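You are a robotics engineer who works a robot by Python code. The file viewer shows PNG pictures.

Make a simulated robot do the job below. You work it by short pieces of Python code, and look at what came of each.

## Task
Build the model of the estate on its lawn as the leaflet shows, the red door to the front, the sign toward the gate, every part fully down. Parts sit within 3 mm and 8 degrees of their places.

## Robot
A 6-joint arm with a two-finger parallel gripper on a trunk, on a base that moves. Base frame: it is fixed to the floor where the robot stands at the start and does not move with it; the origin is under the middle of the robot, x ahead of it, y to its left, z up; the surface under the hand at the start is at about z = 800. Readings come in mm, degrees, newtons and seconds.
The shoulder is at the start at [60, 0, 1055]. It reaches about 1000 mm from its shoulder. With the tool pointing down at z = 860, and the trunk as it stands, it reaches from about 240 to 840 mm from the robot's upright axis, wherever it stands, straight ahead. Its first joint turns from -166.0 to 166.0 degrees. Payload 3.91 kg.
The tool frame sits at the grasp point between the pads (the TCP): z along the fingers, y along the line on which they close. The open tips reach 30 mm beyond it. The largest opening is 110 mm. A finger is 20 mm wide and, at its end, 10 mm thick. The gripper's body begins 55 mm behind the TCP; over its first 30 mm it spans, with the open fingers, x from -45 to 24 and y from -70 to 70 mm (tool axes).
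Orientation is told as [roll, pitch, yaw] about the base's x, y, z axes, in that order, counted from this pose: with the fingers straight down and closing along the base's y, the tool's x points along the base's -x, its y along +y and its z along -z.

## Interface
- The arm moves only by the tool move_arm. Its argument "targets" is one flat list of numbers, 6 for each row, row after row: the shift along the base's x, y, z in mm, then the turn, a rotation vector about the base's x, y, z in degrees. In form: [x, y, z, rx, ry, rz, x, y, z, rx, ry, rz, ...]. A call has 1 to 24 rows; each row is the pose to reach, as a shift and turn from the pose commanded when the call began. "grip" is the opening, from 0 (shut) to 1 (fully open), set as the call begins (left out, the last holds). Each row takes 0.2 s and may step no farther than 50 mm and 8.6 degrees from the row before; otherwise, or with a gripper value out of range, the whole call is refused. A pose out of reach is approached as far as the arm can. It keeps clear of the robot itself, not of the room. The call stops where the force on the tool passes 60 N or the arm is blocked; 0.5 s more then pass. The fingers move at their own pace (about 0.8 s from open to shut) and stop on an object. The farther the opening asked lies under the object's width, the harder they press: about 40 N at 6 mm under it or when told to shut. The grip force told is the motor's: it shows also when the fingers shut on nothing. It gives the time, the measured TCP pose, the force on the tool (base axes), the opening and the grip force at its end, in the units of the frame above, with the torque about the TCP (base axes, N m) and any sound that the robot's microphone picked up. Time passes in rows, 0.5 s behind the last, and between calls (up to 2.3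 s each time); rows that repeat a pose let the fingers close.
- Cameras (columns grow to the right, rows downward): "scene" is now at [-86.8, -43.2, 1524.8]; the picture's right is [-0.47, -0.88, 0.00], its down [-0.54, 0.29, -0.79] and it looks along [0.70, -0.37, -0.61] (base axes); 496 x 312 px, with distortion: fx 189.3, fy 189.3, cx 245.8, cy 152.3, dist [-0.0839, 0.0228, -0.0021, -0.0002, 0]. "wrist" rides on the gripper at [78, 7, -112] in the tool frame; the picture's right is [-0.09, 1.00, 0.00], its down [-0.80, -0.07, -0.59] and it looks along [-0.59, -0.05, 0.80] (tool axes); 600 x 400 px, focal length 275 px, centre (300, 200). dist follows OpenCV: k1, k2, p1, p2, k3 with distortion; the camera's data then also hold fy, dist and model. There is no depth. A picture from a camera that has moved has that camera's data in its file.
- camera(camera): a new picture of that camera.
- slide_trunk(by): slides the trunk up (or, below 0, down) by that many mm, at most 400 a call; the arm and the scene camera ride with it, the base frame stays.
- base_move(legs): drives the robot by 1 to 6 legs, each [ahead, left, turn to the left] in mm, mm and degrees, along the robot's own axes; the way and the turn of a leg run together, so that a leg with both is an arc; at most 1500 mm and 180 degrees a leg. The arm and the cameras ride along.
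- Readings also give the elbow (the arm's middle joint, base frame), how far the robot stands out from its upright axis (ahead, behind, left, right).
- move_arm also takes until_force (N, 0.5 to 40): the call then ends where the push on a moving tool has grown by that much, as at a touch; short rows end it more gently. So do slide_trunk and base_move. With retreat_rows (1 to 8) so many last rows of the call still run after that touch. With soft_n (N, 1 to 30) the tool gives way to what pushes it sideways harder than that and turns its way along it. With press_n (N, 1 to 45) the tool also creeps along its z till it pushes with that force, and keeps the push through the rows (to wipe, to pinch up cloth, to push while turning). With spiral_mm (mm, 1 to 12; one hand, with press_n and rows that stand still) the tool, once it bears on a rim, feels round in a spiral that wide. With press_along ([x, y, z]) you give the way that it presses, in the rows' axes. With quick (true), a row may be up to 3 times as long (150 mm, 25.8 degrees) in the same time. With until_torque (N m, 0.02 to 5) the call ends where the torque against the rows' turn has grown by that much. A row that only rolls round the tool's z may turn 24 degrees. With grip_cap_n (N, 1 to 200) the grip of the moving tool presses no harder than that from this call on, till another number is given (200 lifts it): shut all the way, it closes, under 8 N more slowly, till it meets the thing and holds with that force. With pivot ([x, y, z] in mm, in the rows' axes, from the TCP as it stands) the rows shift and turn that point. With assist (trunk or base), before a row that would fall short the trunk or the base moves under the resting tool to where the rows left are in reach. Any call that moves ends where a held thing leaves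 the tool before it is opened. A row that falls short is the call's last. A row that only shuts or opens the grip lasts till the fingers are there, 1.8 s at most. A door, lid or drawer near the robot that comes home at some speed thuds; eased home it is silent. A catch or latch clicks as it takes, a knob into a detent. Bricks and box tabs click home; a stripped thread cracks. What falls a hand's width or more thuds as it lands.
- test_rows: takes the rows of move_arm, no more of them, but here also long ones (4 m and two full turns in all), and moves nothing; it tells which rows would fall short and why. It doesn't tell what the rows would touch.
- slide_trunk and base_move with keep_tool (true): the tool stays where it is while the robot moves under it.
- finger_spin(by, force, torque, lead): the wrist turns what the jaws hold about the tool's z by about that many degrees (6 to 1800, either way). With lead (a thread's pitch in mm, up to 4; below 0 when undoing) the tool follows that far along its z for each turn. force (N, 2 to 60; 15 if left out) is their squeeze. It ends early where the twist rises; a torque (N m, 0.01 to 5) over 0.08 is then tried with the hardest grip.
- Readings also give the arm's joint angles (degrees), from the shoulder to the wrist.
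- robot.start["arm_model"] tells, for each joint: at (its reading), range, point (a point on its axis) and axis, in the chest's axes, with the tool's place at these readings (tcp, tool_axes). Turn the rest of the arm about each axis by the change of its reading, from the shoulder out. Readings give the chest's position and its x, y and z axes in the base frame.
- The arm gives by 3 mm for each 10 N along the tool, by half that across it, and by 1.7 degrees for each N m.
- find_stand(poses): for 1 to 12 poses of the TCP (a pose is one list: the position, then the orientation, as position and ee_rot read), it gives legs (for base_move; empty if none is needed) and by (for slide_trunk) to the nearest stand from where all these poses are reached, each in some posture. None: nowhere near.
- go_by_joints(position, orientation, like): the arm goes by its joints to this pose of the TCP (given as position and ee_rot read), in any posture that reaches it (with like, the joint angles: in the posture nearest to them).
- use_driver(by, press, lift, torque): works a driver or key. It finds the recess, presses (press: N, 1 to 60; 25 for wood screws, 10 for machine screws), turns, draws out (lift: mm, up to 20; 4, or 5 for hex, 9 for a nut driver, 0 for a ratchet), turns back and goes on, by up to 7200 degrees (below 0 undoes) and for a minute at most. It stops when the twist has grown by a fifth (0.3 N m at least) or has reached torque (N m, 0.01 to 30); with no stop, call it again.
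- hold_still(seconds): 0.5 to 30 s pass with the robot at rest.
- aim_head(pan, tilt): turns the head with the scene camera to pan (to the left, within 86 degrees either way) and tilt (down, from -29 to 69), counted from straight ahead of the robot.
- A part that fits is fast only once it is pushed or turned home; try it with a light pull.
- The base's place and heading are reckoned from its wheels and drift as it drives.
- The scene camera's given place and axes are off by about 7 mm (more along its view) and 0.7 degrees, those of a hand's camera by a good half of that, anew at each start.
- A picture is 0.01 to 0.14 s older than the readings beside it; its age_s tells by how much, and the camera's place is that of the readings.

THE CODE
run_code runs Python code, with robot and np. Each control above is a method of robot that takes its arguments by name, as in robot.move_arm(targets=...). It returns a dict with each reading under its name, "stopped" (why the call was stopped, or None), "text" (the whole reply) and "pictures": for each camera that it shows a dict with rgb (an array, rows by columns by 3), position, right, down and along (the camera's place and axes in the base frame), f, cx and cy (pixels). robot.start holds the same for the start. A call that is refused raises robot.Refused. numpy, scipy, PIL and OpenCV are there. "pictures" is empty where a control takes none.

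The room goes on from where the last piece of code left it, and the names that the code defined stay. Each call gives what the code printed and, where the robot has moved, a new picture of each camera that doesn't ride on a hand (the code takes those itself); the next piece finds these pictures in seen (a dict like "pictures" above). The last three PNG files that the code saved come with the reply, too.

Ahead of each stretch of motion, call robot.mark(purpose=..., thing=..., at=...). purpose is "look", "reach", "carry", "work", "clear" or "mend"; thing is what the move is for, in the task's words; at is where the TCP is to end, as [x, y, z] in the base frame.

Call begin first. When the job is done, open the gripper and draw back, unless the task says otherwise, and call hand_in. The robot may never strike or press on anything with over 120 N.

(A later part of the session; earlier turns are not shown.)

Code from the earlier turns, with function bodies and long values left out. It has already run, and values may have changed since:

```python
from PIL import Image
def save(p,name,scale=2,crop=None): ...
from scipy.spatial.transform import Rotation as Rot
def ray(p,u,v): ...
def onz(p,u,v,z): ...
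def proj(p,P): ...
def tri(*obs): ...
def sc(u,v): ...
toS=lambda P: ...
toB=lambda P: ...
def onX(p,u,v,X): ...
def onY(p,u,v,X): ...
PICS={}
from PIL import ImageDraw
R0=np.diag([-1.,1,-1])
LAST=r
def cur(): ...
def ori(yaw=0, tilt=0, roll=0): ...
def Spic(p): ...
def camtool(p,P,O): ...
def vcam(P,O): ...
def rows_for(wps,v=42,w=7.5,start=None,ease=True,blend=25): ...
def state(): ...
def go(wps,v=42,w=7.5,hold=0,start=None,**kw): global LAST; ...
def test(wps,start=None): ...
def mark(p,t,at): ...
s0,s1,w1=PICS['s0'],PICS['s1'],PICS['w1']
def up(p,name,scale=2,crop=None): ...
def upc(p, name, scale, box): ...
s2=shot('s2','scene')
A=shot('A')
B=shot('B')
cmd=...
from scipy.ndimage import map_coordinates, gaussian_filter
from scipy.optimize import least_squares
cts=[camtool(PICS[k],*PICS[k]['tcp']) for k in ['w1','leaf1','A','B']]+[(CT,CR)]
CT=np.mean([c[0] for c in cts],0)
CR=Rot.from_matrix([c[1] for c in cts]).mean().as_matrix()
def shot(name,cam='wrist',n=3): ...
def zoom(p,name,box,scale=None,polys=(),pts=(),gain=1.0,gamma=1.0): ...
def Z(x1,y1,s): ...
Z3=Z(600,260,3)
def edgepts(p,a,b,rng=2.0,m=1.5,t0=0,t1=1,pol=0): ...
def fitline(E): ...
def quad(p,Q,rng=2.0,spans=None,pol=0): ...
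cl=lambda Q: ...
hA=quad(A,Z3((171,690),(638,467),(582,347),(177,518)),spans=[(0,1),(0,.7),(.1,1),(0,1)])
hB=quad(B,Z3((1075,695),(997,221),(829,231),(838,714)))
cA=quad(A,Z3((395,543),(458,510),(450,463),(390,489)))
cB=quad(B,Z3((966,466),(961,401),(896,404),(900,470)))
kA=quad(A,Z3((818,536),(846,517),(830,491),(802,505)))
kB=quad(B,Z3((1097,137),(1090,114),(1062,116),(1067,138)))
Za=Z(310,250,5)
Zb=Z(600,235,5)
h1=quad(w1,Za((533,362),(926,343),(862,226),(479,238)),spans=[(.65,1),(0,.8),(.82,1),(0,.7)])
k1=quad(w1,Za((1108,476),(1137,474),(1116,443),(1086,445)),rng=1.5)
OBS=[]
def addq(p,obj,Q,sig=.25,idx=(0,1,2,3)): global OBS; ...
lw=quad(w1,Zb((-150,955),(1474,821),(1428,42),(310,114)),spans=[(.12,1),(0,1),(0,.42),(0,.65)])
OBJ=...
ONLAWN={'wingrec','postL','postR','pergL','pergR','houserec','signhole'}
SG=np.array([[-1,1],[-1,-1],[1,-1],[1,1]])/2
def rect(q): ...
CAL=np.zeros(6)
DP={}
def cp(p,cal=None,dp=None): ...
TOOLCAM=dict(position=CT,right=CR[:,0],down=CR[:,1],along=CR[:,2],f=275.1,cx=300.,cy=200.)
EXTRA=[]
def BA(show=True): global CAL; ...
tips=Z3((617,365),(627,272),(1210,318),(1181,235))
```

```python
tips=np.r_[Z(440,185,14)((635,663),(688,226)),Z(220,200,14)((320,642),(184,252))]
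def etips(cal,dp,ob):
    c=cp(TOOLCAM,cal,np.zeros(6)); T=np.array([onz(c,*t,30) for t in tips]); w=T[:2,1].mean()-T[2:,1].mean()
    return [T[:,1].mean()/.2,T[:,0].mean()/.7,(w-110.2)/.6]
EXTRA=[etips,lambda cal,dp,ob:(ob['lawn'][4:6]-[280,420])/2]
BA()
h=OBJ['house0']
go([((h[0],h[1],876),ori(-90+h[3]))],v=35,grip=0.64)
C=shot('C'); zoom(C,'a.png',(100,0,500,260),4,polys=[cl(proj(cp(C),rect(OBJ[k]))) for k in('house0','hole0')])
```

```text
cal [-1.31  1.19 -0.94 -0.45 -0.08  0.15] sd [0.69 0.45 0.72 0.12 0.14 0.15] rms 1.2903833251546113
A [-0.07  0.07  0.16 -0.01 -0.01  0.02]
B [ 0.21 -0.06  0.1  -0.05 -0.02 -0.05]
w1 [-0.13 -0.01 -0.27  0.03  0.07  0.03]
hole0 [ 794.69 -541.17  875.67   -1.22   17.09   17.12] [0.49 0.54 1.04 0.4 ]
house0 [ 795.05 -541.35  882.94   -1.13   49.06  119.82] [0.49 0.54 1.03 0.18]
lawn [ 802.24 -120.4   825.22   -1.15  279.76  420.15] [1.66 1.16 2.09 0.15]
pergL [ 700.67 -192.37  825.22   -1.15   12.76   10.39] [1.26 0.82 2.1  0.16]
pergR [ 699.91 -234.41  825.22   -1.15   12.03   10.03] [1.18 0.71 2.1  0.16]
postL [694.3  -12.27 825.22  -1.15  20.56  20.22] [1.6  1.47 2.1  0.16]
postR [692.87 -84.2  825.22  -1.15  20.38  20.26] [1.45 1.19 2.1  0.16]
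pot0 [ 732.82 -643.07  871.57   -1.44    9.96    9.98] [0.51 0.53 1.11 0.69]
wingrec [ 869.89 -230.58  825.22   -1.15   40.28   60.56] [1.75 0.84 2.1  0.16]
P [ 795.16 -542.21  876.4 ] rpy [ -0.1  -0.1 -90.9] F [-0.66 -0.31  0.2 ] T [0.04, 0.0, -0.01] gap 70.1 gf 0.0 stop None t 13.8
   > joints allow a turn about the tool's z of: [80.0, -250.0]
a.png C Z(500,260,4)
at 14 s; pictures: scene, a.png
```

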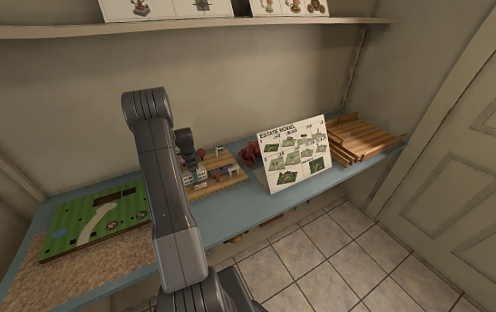

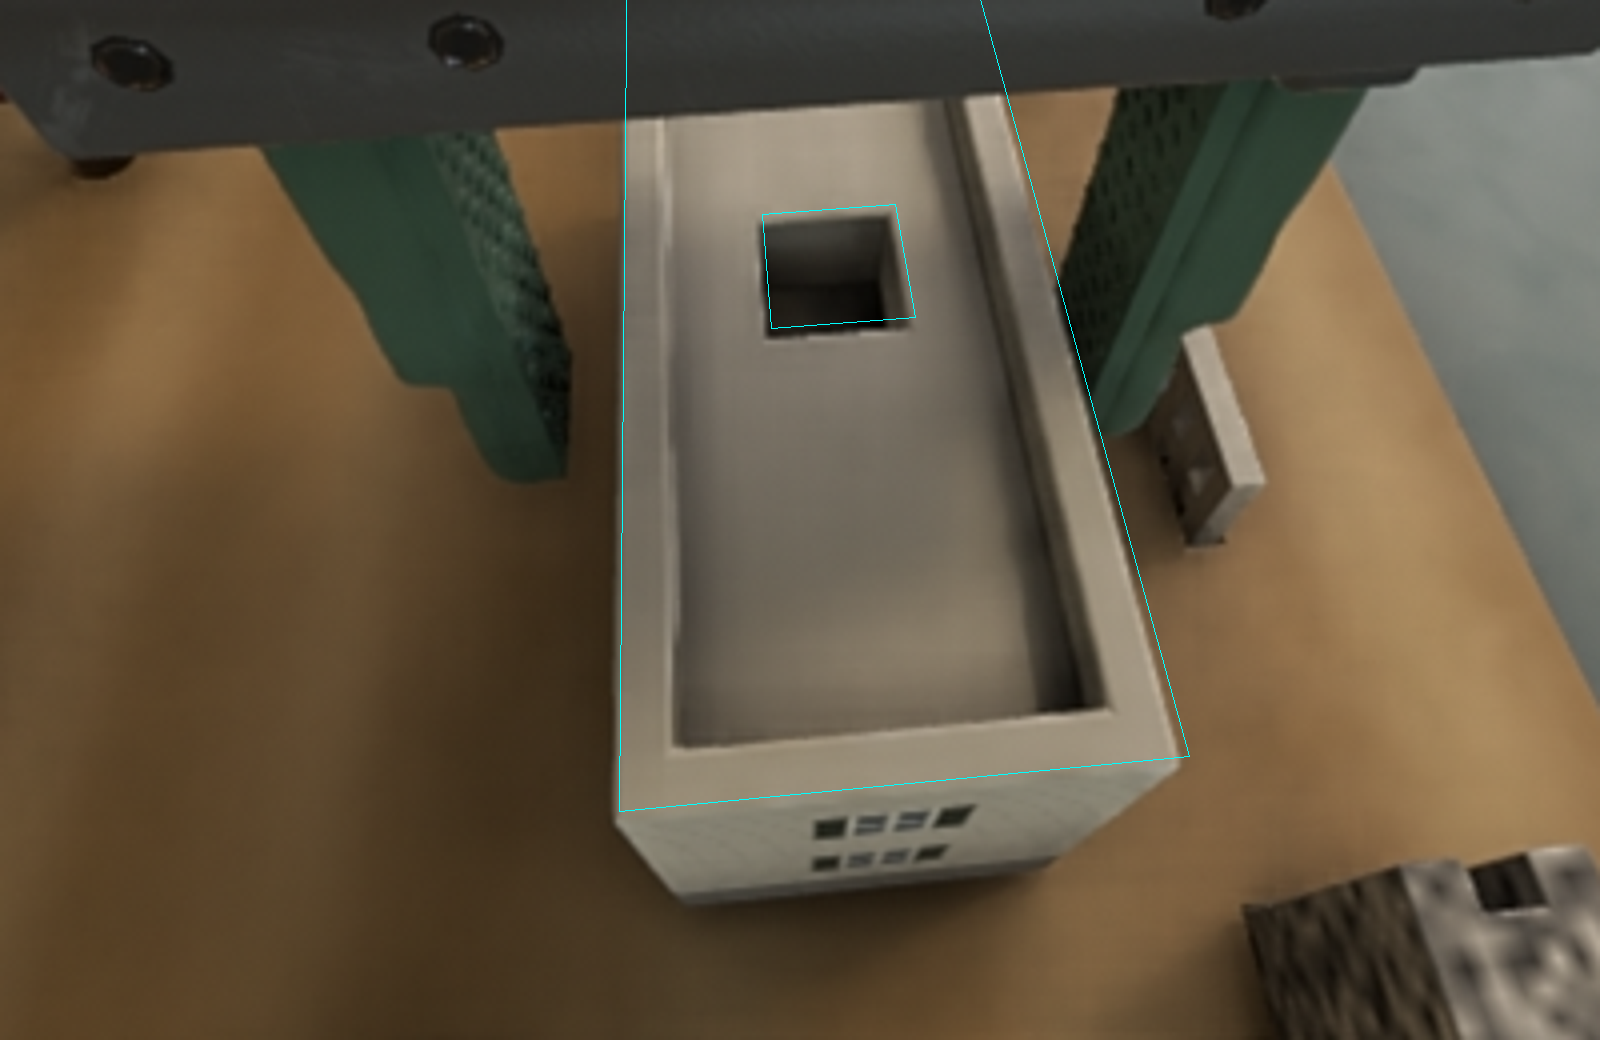

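```python
Z4=Z(500,260,4)
cC=quad(C,Z4((911,327),(891,214),(758,224),(766,339))); addq(C,'hole0',cC)
def corner(p,a,c,b,rng=2):
    X=np.cross(fitline(edgepts(p,a,c,rng)),fitline(edgepts(p,c,b,rng))); return X[:2]/X[2]
def near2(p,Q): # Q: far1, near1, near2, far2
    return corner(p,Q[0],Q[1],Q[2]),corner(p,Q[1],Q[2],Q[3])
a,b=near2(C,Z4((1002,100),(1180,767),(613,820),(621,125))); addq(C,'house0',[a,a,b,b],.25,(0,3))
BA()
def grip(g=0.0,cap=30,n=1):
    global LAST
    kw={} if cap is None else dict(grip_cap_n=cap)
    LAST=robot.move_arm(targets=[0.]*6*n,grip=g,**kw); state()
grip(0,35)
D=shot('D'); zoom(D,'a.png',(100,0,500,260),4)
c1=cp(w1); zl=OBJ['lawn'][2]
print(np.array([onz(c1,*q,zl) for q in Zb((675,299),(1032,273),(1049,157))]))
```

```text
cal [-1.38  1.01 -0.97 -0.5  -0.05  0.12] sd [0.63 0.44 0.7  0.12 0.12 0.14] rms 1.233704339420322
A [-0.07 -0.03  0.05 -0.04  0.    0.02]
B [ 0.47  0.16 -0.03 -0.01 -0.05 -0.02]
C [-0.2  -0.2   0.26 -0.03  0.01 -0.03]
w1 [-0.15  0.07 -0.28  0.04  0.07  0.04]
hole0 [ 795.11 -541.01  874.71   -1.22   17.11   17.21] [0.38 0.5  0.86 0.29]
house0 [ 795.45 -541.2   882.11   -1.07   49.25  120.16] [0.38 0.5  0.86 0.17]
lawn [ 801.85 -119.89  825.52   -1.14  279.63  420.24] [1.56 1.11 2.09 0.15]
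pergL [ 700.37 -192.02  825.52   -1.14   12.75   10.39] [1.17 0.78 2.09 0.16]
pergR [ 699.62 -234.05  825.52   -1.14   12.02   10.03] [1.1  0.67 2.09 0.16]
postL [693.95 -11.84 825.52  -1.14  20.56  20.24] [1.5  1.45 2.09 0.16]
postR [692.55 -83.82 825.52  -1.14  20.37  20.28] [1.35 1.16 2.09 0.16]
pot0 [ 733.15 -643.31  870.46   -1.4     9.99   10.01] [0.45 0.48 0.93 0.69]
wingrec [ 869.43 -230.15  825.52   -1.14   40.23   60.52] [1.67 0.79 2.09 0.16]
P [ 795.16 -542.21  876.7 ] rpy [  0.    0.  -90.9] F [ 0.15 -1.6  -0.5 ] T [-0.07, -0.03, 0.01] gap 50.1 gf 33.0 stop None t 15.1
   > mean force: [-0.14, -0.1, 0.17]
   > joints allow a turn about the tool's z of: [80.0, -250.0]
a.png D Z(500,260,4)
[[ 847.43  -70.69  825.52]
 [ 845.61 -190.57  825.52]
 [ 895.63 -191.46  825.52]]
at 15 s; pictures: scene, a.png
```

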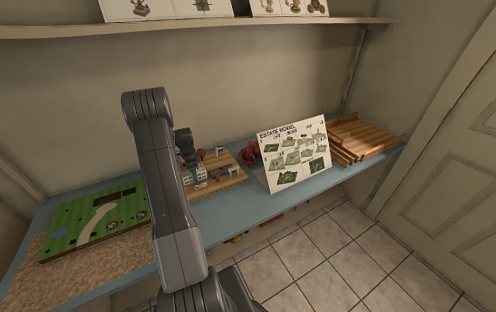

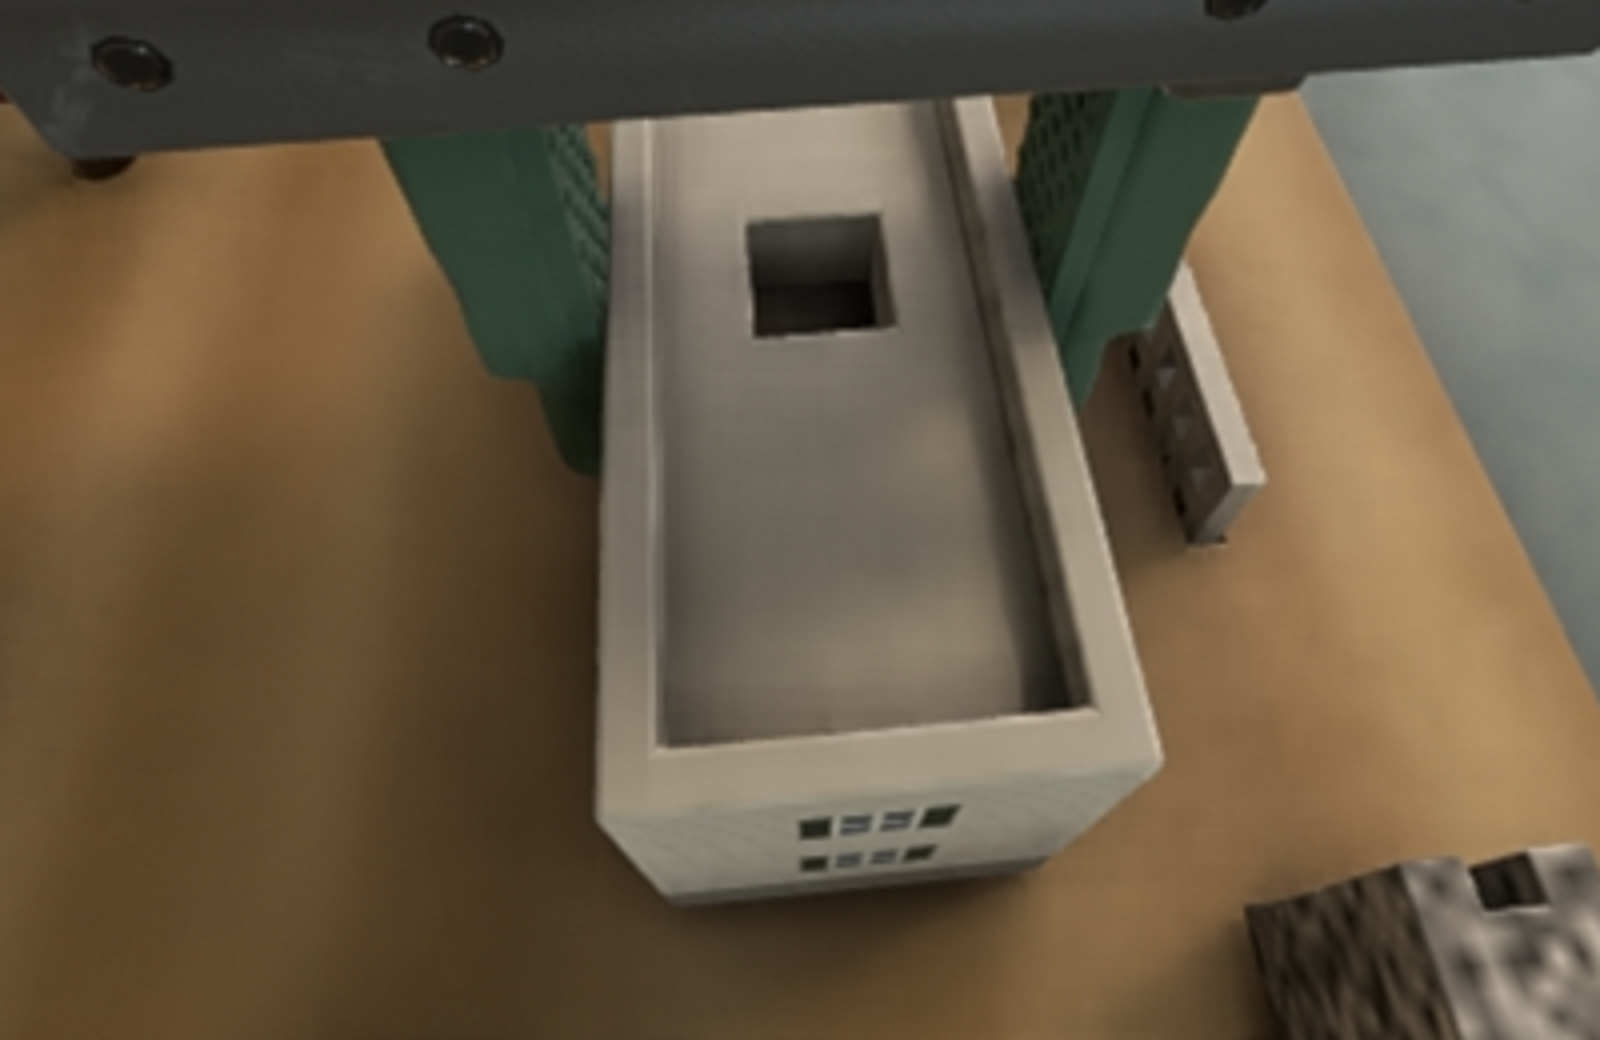

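```python
def tcpcam(p,corr=True):
    M=np.c_[p['right'],p['down'],p['along']]@CR.T; dp=DP.get(p['name'],np.zeros(6)) if corr else np.zeros(6)
    P=p['position']+dp[:3]; M=Rot.from_rotvec(dp[3:],degrees=True).as_matrix()@M
    return P-M@CT, Rot.from_matrix(M@R0)
for p in (B,C,D): t=tcpcam(p,False); print(t[0],t[1].as_euler('xyz',degrees=True),p['tcp'][0])
mark('carry','the house',(871,-131,882))
go([((796,-540,925),None),((803,-490,950),None),((835,-230,950),None),((843,-131,925),ori(-91.1))])
E=shot('E')
cE=quad(E,Z4((898,327),(880,212),(745,222),(754,338)))
a,b=near2(E,Z4((991,100),(1164,763),(596,818),(612,125)))
tc=cp(TOOLCAM)
print(np.array([onz(tc,*q,1.8) for q in cE]),onz(tc,*a,-5.6),onz(tc,*b,-5.6))
OBJ['houserec']=np.array([871.5,-131.1,825.5,-1.14,50,120])
zoom(E,'a.png',(0,0,600,260),3,polys=[cl(proj(cp(E),rect(OBJ[k]))) for k in ONLAWN if k in OBJ])
```

```text
[ 799.36 -544.92  973.98] [  0.    -0.09 -89.93] [ 798.85 -545.07  972.8 ]
[ 797.22 -540.48  875.2 ] [ -0.12  -0.02 -90.99] [ 795.16 -542.21  876.4 ]
[ 797.   -540.41  875.84] [ -0.13  -0.19 -91.02] [ 795.16 -542.21  876.7 ]
P [ 835.45 -213.92  946.1 ] rpy [  0.   -0.2 -91. ] F [ 1.16  0.99 -0.8 ] T [0.01, 0.01, 0.03] gap 17.7 gf 0.0 stop stopped in row 11: the held thing left the tool; the commanded pose is now the measured one t 17.9
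   > joints allow a turn about the tool's z of: [60.0, -280.0]
   > stopped in row 11: the held thing left the tool; the commanded pose is now the measured one
[[  7.27  -6.26   1.8 ]
 [-10.2  -10.07   1.8 ]
 [-11.68   8.86   1.8 ]
 [  6.08   8.68   1.8 ]] [ 60.18 -22.58  -5.6 ] [57.65 25.35 -5.6 ]
a.png E Z(600,260,3)
at 18 s; pictures: scene, a.png
```

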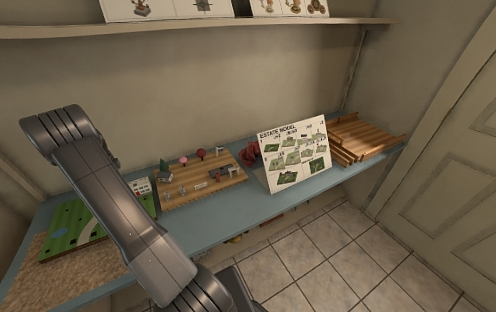

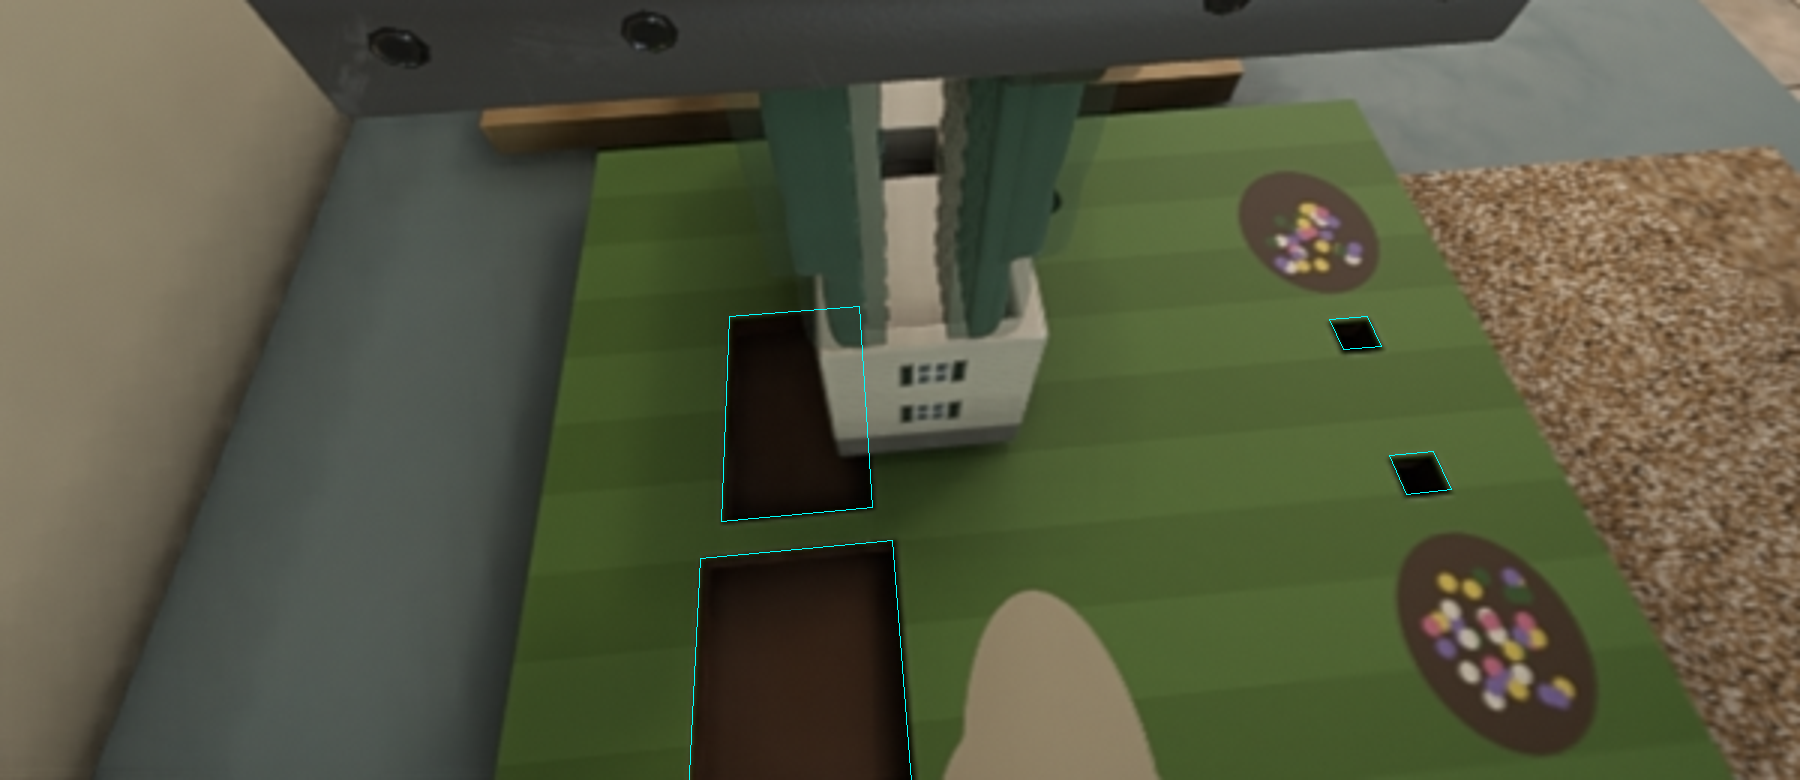

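```python
print(LAST['text'])
E=shot('E'); s3=shot('s3','scene')
save(s3,'s.png',9,(100,135,260,235)); save(s2,'t.png',9,(100,135,260,235))
zoom(E,'a.png',(150,60,450,260),5)
```

```text
clock: 17.9
position: [792.3, -340.6, 946.1]
ee_rot: [0.0, -0.2, -99.9]
ft_force: [1.3, 0.8, -0.8]
torque: [0.01, 0.01, 0.03]
finger_gap: 17.7
gripper_force: 0.0
joint angles: [-22.7, 57.1, 0.0, 54.7, -0.2, 68.2, 113.3]
elbow: [470.2, -349.8, 1333.0]
joints allow a turn about the tool's z of: [60.0, -280.0]
trunk travel left (down, up): [-470.0, 70.0]
robot x, y, heading: [83.2, -420.0, -9.2]
stands out: [743.0, 280.0, 302.0, 280.0]
chest position: [87.6, -417.7, 1055.2]
chest axes: [[0.9869, -0.1611, -0.0019], [0.1611, 0.9869, -0.0009], [0.002, 0.0006, 1.0]]
head pan, tilt: [-28.0, 37.8]
stopped in row 11: the held thing left the tool; the commanded pose is now the measured one
a.png E Z(450,260,5)
at 18 s; pictures: s.png, t.png, a.png
```

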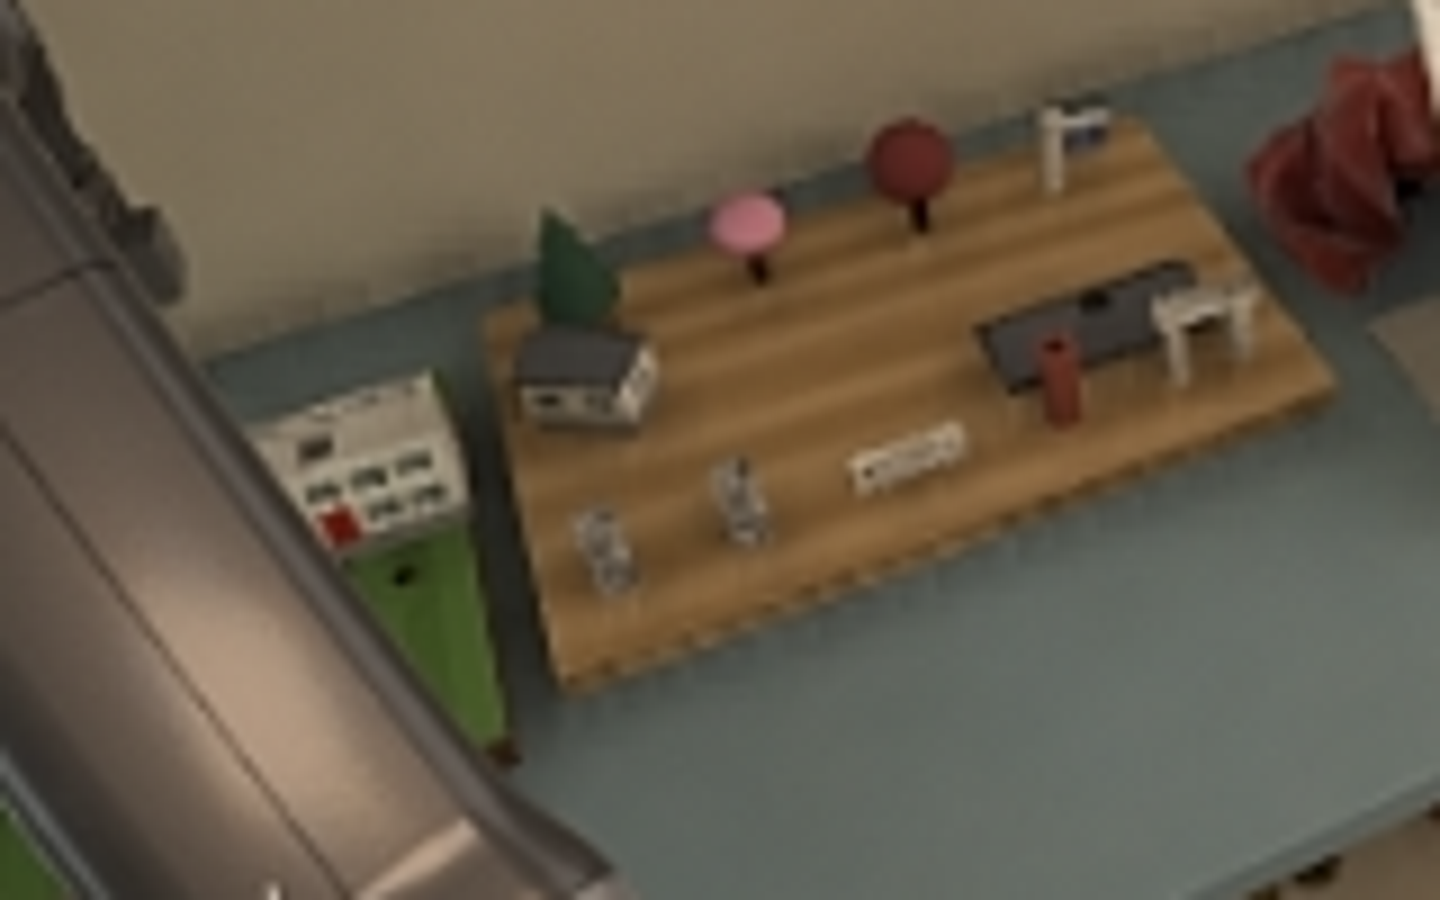

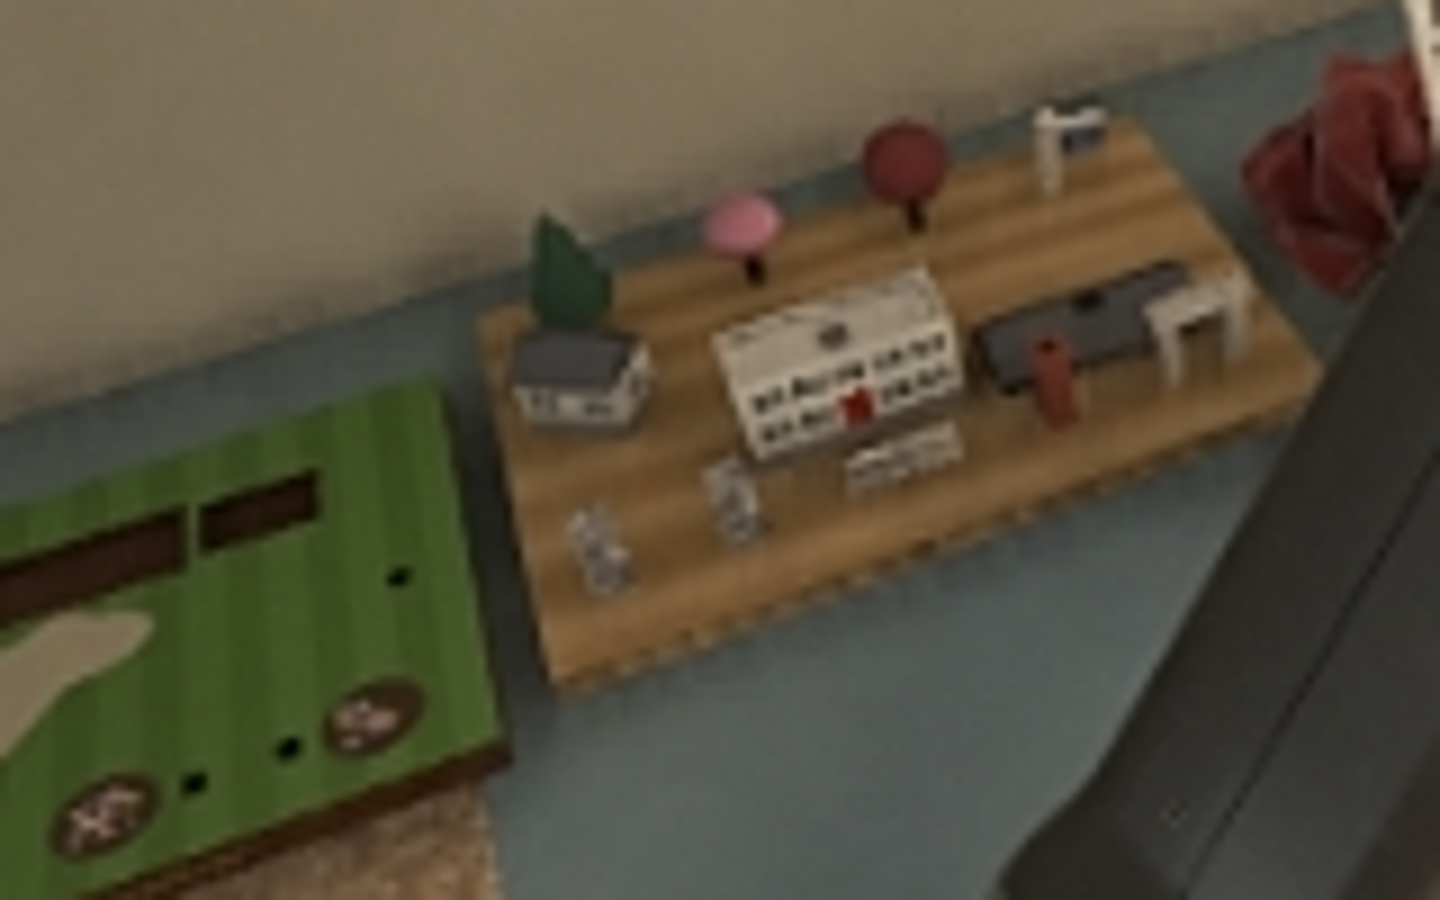

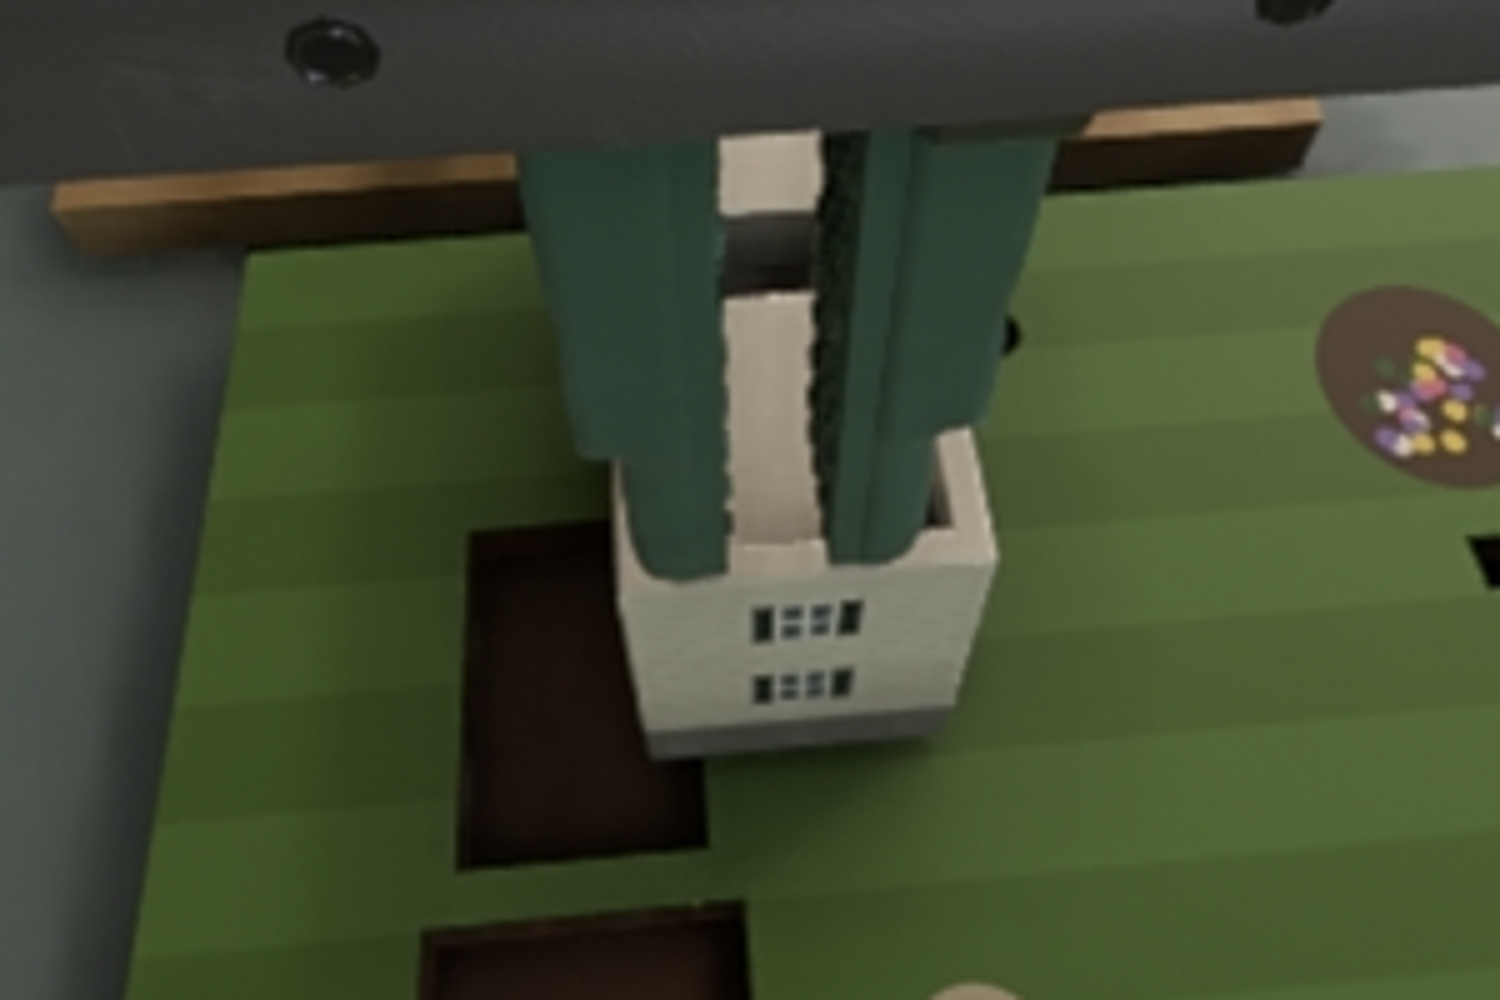

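```python
def col(p,Q):
    Q=np.atleast_2d(Q); return np.stack([map_coordinates(p['rgb'][:,:,c].astype(float),[Q[:,1]-.5,Q[:,0]-.5],order=1,mode='constant') for c in range(3)],-1)
def islawn(c): return (c[:,1]>1.15*c[:,0])&(c[:,2]<0.62*c[:,1])&(c[:,1]>30)
def isdark(c): return (c[:,0]>=c[:,1]*1.0-3)&(c[:,1]<62)&(c[:,0]<95)&((c[:,0]>1.2*c[:,1])|(c[:,1]<22))
inpic=lambda Q:(Q[:,0]>3)&(Q[:,0]<597)&(Q[:,1]>3)&(Q[:,1]<255)
CIRC={}
for n,uv,r_ in [('firhole',(1340,409),5),('pinkhole',(485,443),5),('redhole',(383,234),5),('bedL',(841,723),23),('bedR',(1272,689),23)]:
    CIRC[n]=np.r_[onz(cp(w1),*Zb(uv)[0],OBJ['lawn'][2])[:2],r_]
OBJ['signhole']=np.array([695,63,825.5,-1.14,12,12.])
LOBS={};COBS={}
def addline(p,obj,e,E,sig=.25):
    l=fitline(E); t=np.array([-l[1],l[0]]); r=E@l[:2]+l[2]; E=E[np.abs(r)<.6]
    if len(E)<4: return
    s=E@t; LOBS[(p['name'],obj,e)]=(np.array([-l[2]*l[:2]+t*np.percentile(s,q) for q in (15,85)]),sig*(1+8/len(E))**.5)
def lawnobs(p,rng=2.5,skip=('signhole',)):
    c=cp(p); zl=OBJ['lawn'][2]
    for D_ in (LOBS,COBS):
        for k in [k for k in D_ if k[0]==p['name'] and (k[1] in ONLAWN or k[1] in CIRC or k[1]=='lawn')]: del D_[k]
    for k in list(ONLAWN)+['lawn']:
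        if k in skip: continue
        R3=rect(OBJ[k])
        for e in range(4):
            S3=R3[e]+np.linspace(0,1,60)[:,None]*(R3[(e+1)%4]-R3[e]); S3=S3[(S3-c['position'])@c['along']>40]
            if len(S3)<2: continue
            S2=proj(c,S3); ok=inpic(S2); S2=S2[ok]; S3=S3[ok]
            if len(S2)<2 or np.linalg.norm(S2[0]-S2[-1])<6: continue
            a,b=S2[0],S2[-1]; t=(b-a)/np.linalg.norm(b-a); n=np.array([-t[1],t[0]])
            if (proj(c,S3[0]*.98+R3.mean(0)*.02)[0]-a)@n>0: n=-n
            E=edgepts(p,a,b,rng)
            if len(E)<5: continue
            if k=='lawn':
                co=col(p,E+2*n); ok=islawn(col(p,E-2*n))&~islawn(co)&~((co[:,1]>1.25*co[:,0]))
            else: ok=islawn(col(p,E+2*n))&isdark(col(p,E-2*n))
            if ok.sum()>=(30 if k=='lawn' else 6): addline(p,k,e,E[ok],.4 if k=='lawn' else .22)
    for k,q in CIRC.items():
        if k in skip: continue
        if (np.r_[q[:2],zl]-c['position'])@c['along']<60: continue
        an=np.linspace(0,2*np.pi,16,endpoint=False); P3=lambda a,r:np.c_[q[0]+r*np.cos(a),q[1]+r*np.sin(a),0*a+zl]
        Q=proj(c,P3(an,q[2])); T_=proj(c,P3(an+.01,q[2]))-Q; T_/=np.linalg.norm(T_,axis=1)[:,None]; C0=proj(c,np.r_[q[:2],zl])[0]; out=[]
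        for a,t in zip(Q[inpic(Q)],T_[inpic(Q)]):
            n=np.array([-t[1],t[0]]); n*=np.sign((a-C0)@n); E=edgepts(p,a-.5*t,a+.5*t,rng,0)
            if len(E)==3 and islawn(col(p,E[1]+2*n))[0] and isdark(col(p,E[1]-2*n))[0]: out.append(E[1])
        if len(out)>=5: COBS[(p['name'],k)]=np.array(out)
OBS=[o for o in OBS if o[1] not in ONLAWN and o[1]!='lawn']
def linres(c,R3,e,pts):
    a=R3[e]-c['position']; b=R3[(e+1)%4]-c['position']; n=np.cross(a,b); l=np.array([n@c['right'],n@c['down'],n@c['along']])
    return ((pts-[c['cx'],c['cy']])@l[:2]+l[2]*c['f'])/np.hypot(*l[:2])
def onzs(c,Q,z):
    d=c['along']+np.outer((Q[:,0]-c['cx'])/c['f'],c['right'])+np.outer((Q[:,1]-c['cy'])/c['f'],c['down']); t=(z-c['position'][2])/d[:,2]
    return c['position']+d*t[:,None],t
def cirres(c,q,z,pts):
    X,t=onzs(c,pts,z); return (np.linalg.norm(X[:,:2]-q[:2],axis=1)-q[2])*c['f']/t
PS=np.array([.6,.6,.6,.09,.09,.09])
def BA(show=True):
    global CAL
    pn=sorted({o[0] for o in OBS}|{k[0] for k in LOBS}|{k[0] for k in COBS}); on=sorted({o[1] for o in OBS}|{k[1] for k in LOBS}); cn=sorted(CIRC)
    def un(x): return x[:6],{k:x[6+6*i:12+6*i] for i,k in enumerate(pn)},{k:x[6+6*len(pn)+6*i:][:6] for i,k in enumerate(on)},{k:x[6+6*len(pn)+6*len(on)+3*i:][:3] for i,k in enumerate(cn)}
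    def f(x):
        cal,dp,ob,ci=un(x); C={k:cp(PICS[k],cal,dp[k]) for k in pn}; Rc={k:rect(ob[k]) for k in on}
        r=[(proj(C[a],Rc[b][i])[0]-uv)/s for a,b,i,uv,s in OBS]
        r+=[linres(C[a],Rc[b],e,pts)/s for (a,b,e),(pts,s) in LOBS.items()]
        r+=[cirres(C[a],ci[b],ob['lawn'][2],pts)/.4 for (a,b),pts in COBS.items()]
        r+=[cal/[3,3,3,.35,.35,.35]]+[dp[k]/PS for k in pn]
        r+=[(ob[k][2:4]-ob['lawn'][2:4])/[.1,.05] for k in on if k in ONLAWN]+[(ob[k]-OBJ[k])/30 for k in on]+[(ci[k]-CIRC[k])/30 for k in cn]
        r+=[np.atleast_1d(e(cal,dp,ob)) for e in EXTRA]
        return np.concatenate(r)
    x0=np.r_[CAL,np.concatenate([DP.get(k,np.zeros(6)) for k in pn]),np.concatenate([OBJ[k] for k in on]),np.concatenate([CIRC[k] for k in cn])]
    s=least_squares(lambda d:f(x0+d),x0*0,loss='soft_l1',f_scale=2,max_nfev=12,x_scale='jac'); cal,dp,ob,ci=un(x0+s.x); sd=un(np.sqrt(np.diag(np.linalg.inv(s.jac.T@s.jac))))
    CAL=cal; DP.update(dp); OBJ.update(ob); CIRC.update(ci)
    print('cal',cal,'sd',sd[0],'rms',np.sqrt(np.mean(s.fun**2)))
    if show:
        for k in pn: print(k,dp[k])
        for k in on: print(k,ob[k],sd[2][k][:4])
        for k in cn: print(k,ci[k])
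def lawnpolys(p):
    c=cp(p); an=np.linspace(0,2*np.pi,30); zl=OBJ['lawn'][2]
    L=[np.array(cl(rect(OBJ[k]))) for k in ONLAWN]+[np.c_[q[0]+q[2]*np.cos(an),q[1]+q[2]*np.sin(an),0*an+zl] for q in CIRC.values()]
    return [proj(c,l) for l in L if ((l-c['position'])@c['along']).min()>40]
def obspts(p): return [q for k,v in LOBS.items() if k[0]==p['name'] for q in v[0]]+[q for k,v in COBS.items() if k[0]==p['name'] for q in v]
# house centred in the hand (picture D)
cD=quad(D,Z4((898,327),(880,212),(745,222),(754,338))); aD,bD=near2(D,Z4((991,100),(1164,763),(596,818),(612,125)))
def ehand(cal,dp,ob):
    c=cp(TOOLCAM,cal,np.zeros(6)); return [onzs(c,cD,1)[0][:,1].mean()/.15,onzs(c,np.array([aD,bD]),-6)[0][:,1].mean()/.3]
EXTRA.append(ehand)
lawnobs(w1);lawnobs(E);BA()
Z5=Z(450,260,5); cE=cp(E); zl=OBJ['lawn'][2]
fq=quad(E,Z5((616,600),(999,556),(944,733),(649,759)),spans=[(.78,1),(0,1),(0,1),(0,1)])
print(onzs(cE,fq[2:],zl)[0]); print(onzs(cE,Z5((616,600),(999,556),(969,425)),zl+54)[0])
print('house bottom A',[tri((cp(A),*a),(cp(C),*b)) for a,b in [(Z(555,180,5)((293,836))[0],Z4((1043,870))[0])]])
zoom(E,'a.png',(0,0,600,260),3,polys=lawnpolys(E)+[cl(fq)],pts=obspts(E))
```

```text
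cal [-1.38  1.58 -0.8  -0.28 -0.08 -0.01] sd [0.6  0.29 0.7  0.09 0.1  0.12] rms 0.898395904895783
A [ 0.04 -0.1   0.51 -0.02 -0.04  0.01]
B [ 0.75  0.22 -0.09 -0.02 -0.04 -0.03]
C [-0.34 -0.23  0.28 -0.02  0.   -0.03]
E [ 0.17 -0.08 -0.04  0.02  0.04  0.04]
w1 [-0.58  0.18 -0.7   0.08  0.09  0.02]
hole0 [ 795.3  -541.12  874.59   -1.06   17.12   17.21] [0.46 0.53 0.93 0.28]
house0 [ 795.66 -541.31  881.93   -0.91   49.29  120.16] [0.46 0.53 0.93 0.15]
houserec [ 870.62 -131.37  824.64   -0.97   50.7   120.35] [0.75 0.83 1.11 0.14]
lawn [ 800.86 -120.34  824.63   -0.97  278.94  419.65] [0.78 0.92 1.1  0.14]
pergL [ 699.74 -192.29  824.63   -0.97   12.62   10.52] [0.65 0.68 1.1  0.15]
pergR [ 699.04 -234.29  824.63   -0.97   12.28   10.36] [0.61 0.65 1.11 0.15]
postL [692.76 -12.65 824.63  -0.97  20.53  20.11] [0.93 1.07 1.11 0.15]
postR [691.55 -84.47 824.63  -0.97  20.43  20.17] [0.81 0.9  1.11 0.15]
pot0 [ 733.53 -643.59  870.61   -1.26   10.     10.03] [0.53 0.6  0.99 0.68]
wingrec [ 868.93 -230.02  824.63   -0.97   40.66   60.7 ] [0.67 0.67 1.11 0.15]
bedL [ 700.36 -153.39   22.93]
bedR [ 698.45 -273.17   22.88]
firhole [ 782.98 -294.58    5.59]
pinkhole [797.36 -25.15   5.7 ]
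redhole [883.22  38.46   5.24]
[[ 807.9  -213.82  824.63]
 [ 857.72 -214.49  824.63]]
[[ 858.78 -218.89  878.63]
 [ 804.97 -219.78  878.63]
 [ 804.86 -241.39  878.63]]
house bottom A [(array([ 772.19, -480.73,  815.19]), array([0.39, 0.39]))]
a.png E Z(600,260,3)
at 18 s; pictures: a.png
```

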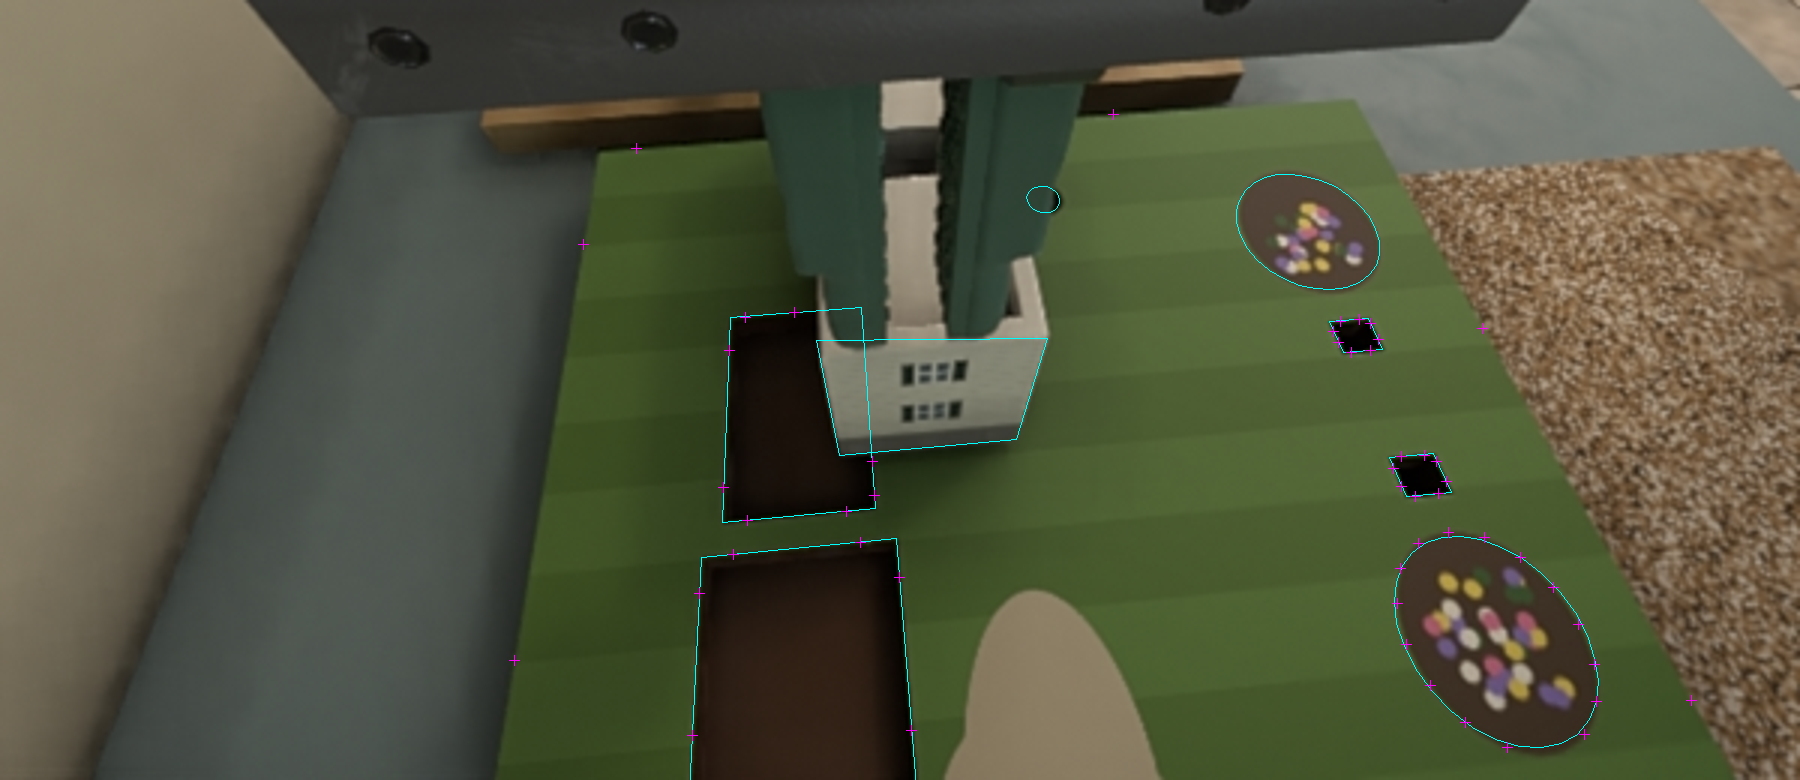

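```python
for k in ('bedL','bedR'): del CIRC[k]
COBS={k:v for k,v in COBS.items() if k[1] in CIRC}
BA(False)
print(onzs(cp(E),fq[2:],OBJ['lawn'][2])[0])
def here(p=None):
    P,O=cur()
    if p is None: return P,O
    P2,O2=tcpcam(p)
    return (P2,O2) if p['name'] in DP else ((P+P2)/2,Rot.concatenate([O,O2]).mean())
mark('mend','the house',(832,-274.1,874))
go([((832,-272,938),None),((832,-274.1,920),ori(-90.8)),((832,-274.1,874),None)],v=20,start=here(E),grip=0.68,grip_cap_n=200)
F=shot('F')
zoom(F,'a.png',(0,0,600,260),3,polys=lawnpolys(F)+[cl(cD)],pts=[aD,bD])
```

```text
cal [-1.46  1.47 -0.82 -0.33 -0.05 -0.  ] sd [0.61 0.29 0.7  0.09 0.11 0.12] rms 0.7542563128188444
[[ 808.   -213.79  824.48]
 [ 857.86 -214.49  824.48]]
P [ 829.65 -272.53  874.9 ] rpy [  0.   0. -91.] F [0.2  0.03 0.1 ] T [0.0, -0.01, -0.01] gap 75.1 gf 0.1 stop None t 20.2
   > joints allow a turn about the tool's z of: [60.0, -280.0]
a.png F Z(600,260,3)
at 20 s; pictures: scene, a.png
```

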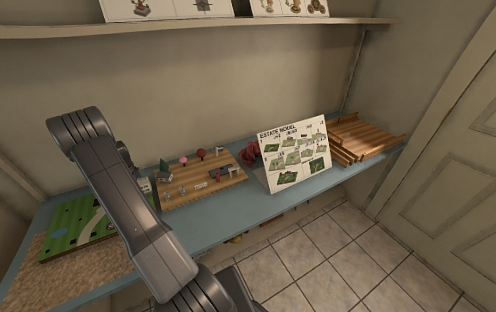

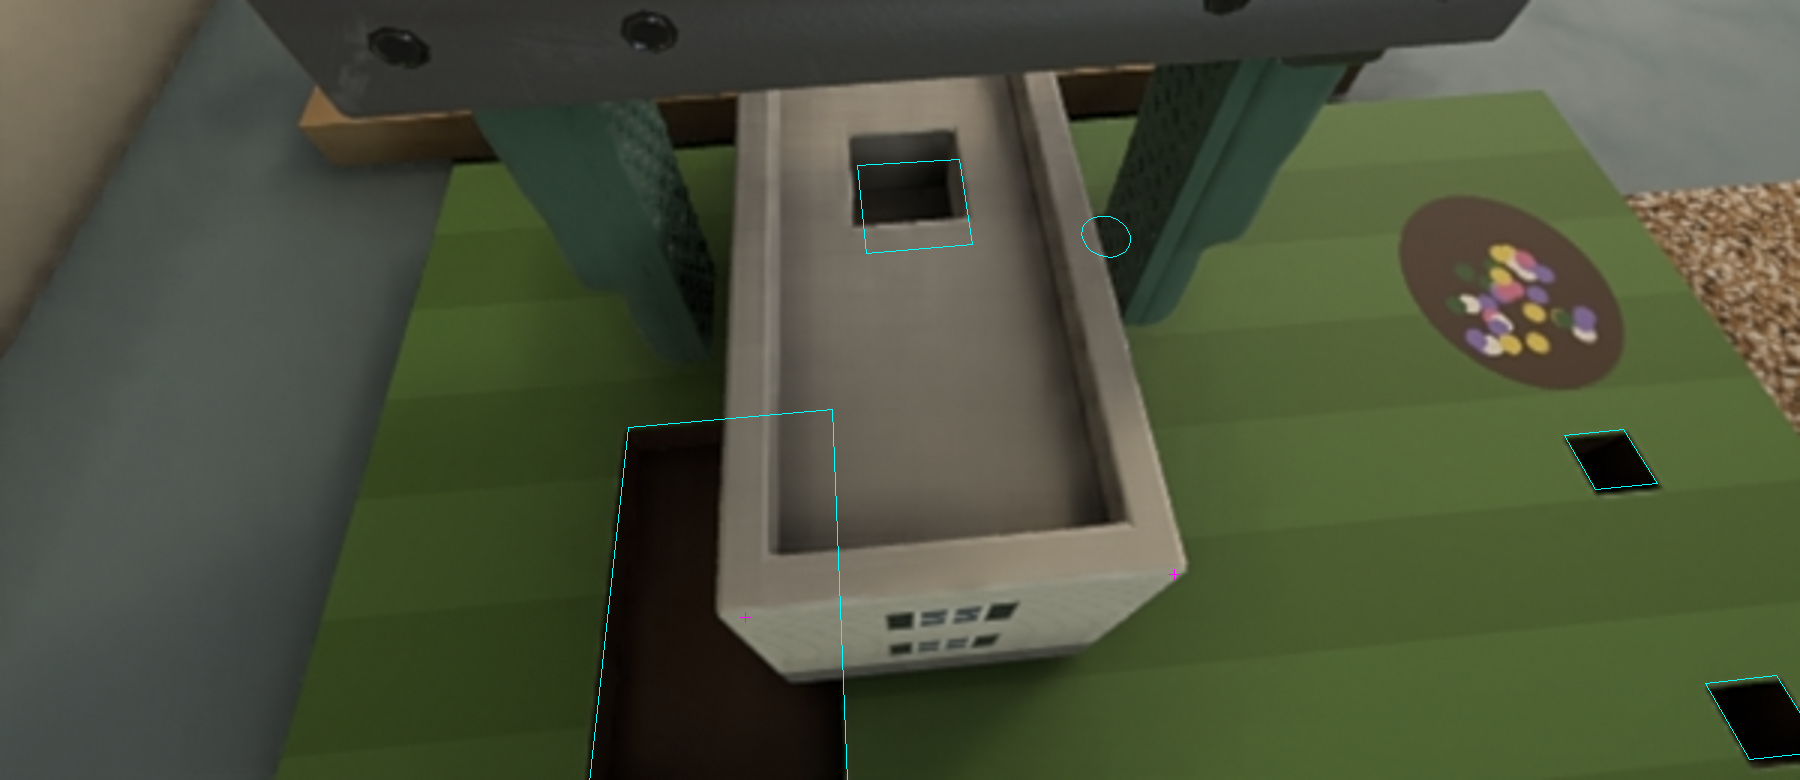

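```python
lawnobs(F)
grip(0,None)
G=shot('G')
mark('carry','the house',(871,-131,868))
go([((832,-272,890),None),((868,-134,890),ori(-91.0))],v=30,start=here(G))
H=shot('H')
zoom(G,'a.png',(0,0,600,260),3,polys=lawnpolys(G));zoom(H,'b.png',(0,0,600,260),3,polys=lawnpolys(H))
```

```text
P [ 829.84 -275.03  873.1 ] rpy [  0.2  -0.2 -90.7] F [ 0.44 -0.23 -0.8 ] T [0.01, -0.01, -0.02] gap 50.0 gf 39.4 stop None t 22.4
   > mean force: [0.12, 0.04, -0.12]
   > joints allow a turn about the tool's z of: [60.0, -280.0]
P [ 868.25 -133.78  891.2 ] rpy [  0.2   0.  -90.7] F [-0.9   0.57 -2.1 ] T [0.02, 0.02, -0.01] gap 50.0 gf 40.0 stop None t 24.3
   > joints allow a turn about the tool's z of: [50.0, -290.0]
a.png G Z(600,260,3)
b.png H Z(600,260,3)
at 24 s; pictures: scene, a.png, b.png
```

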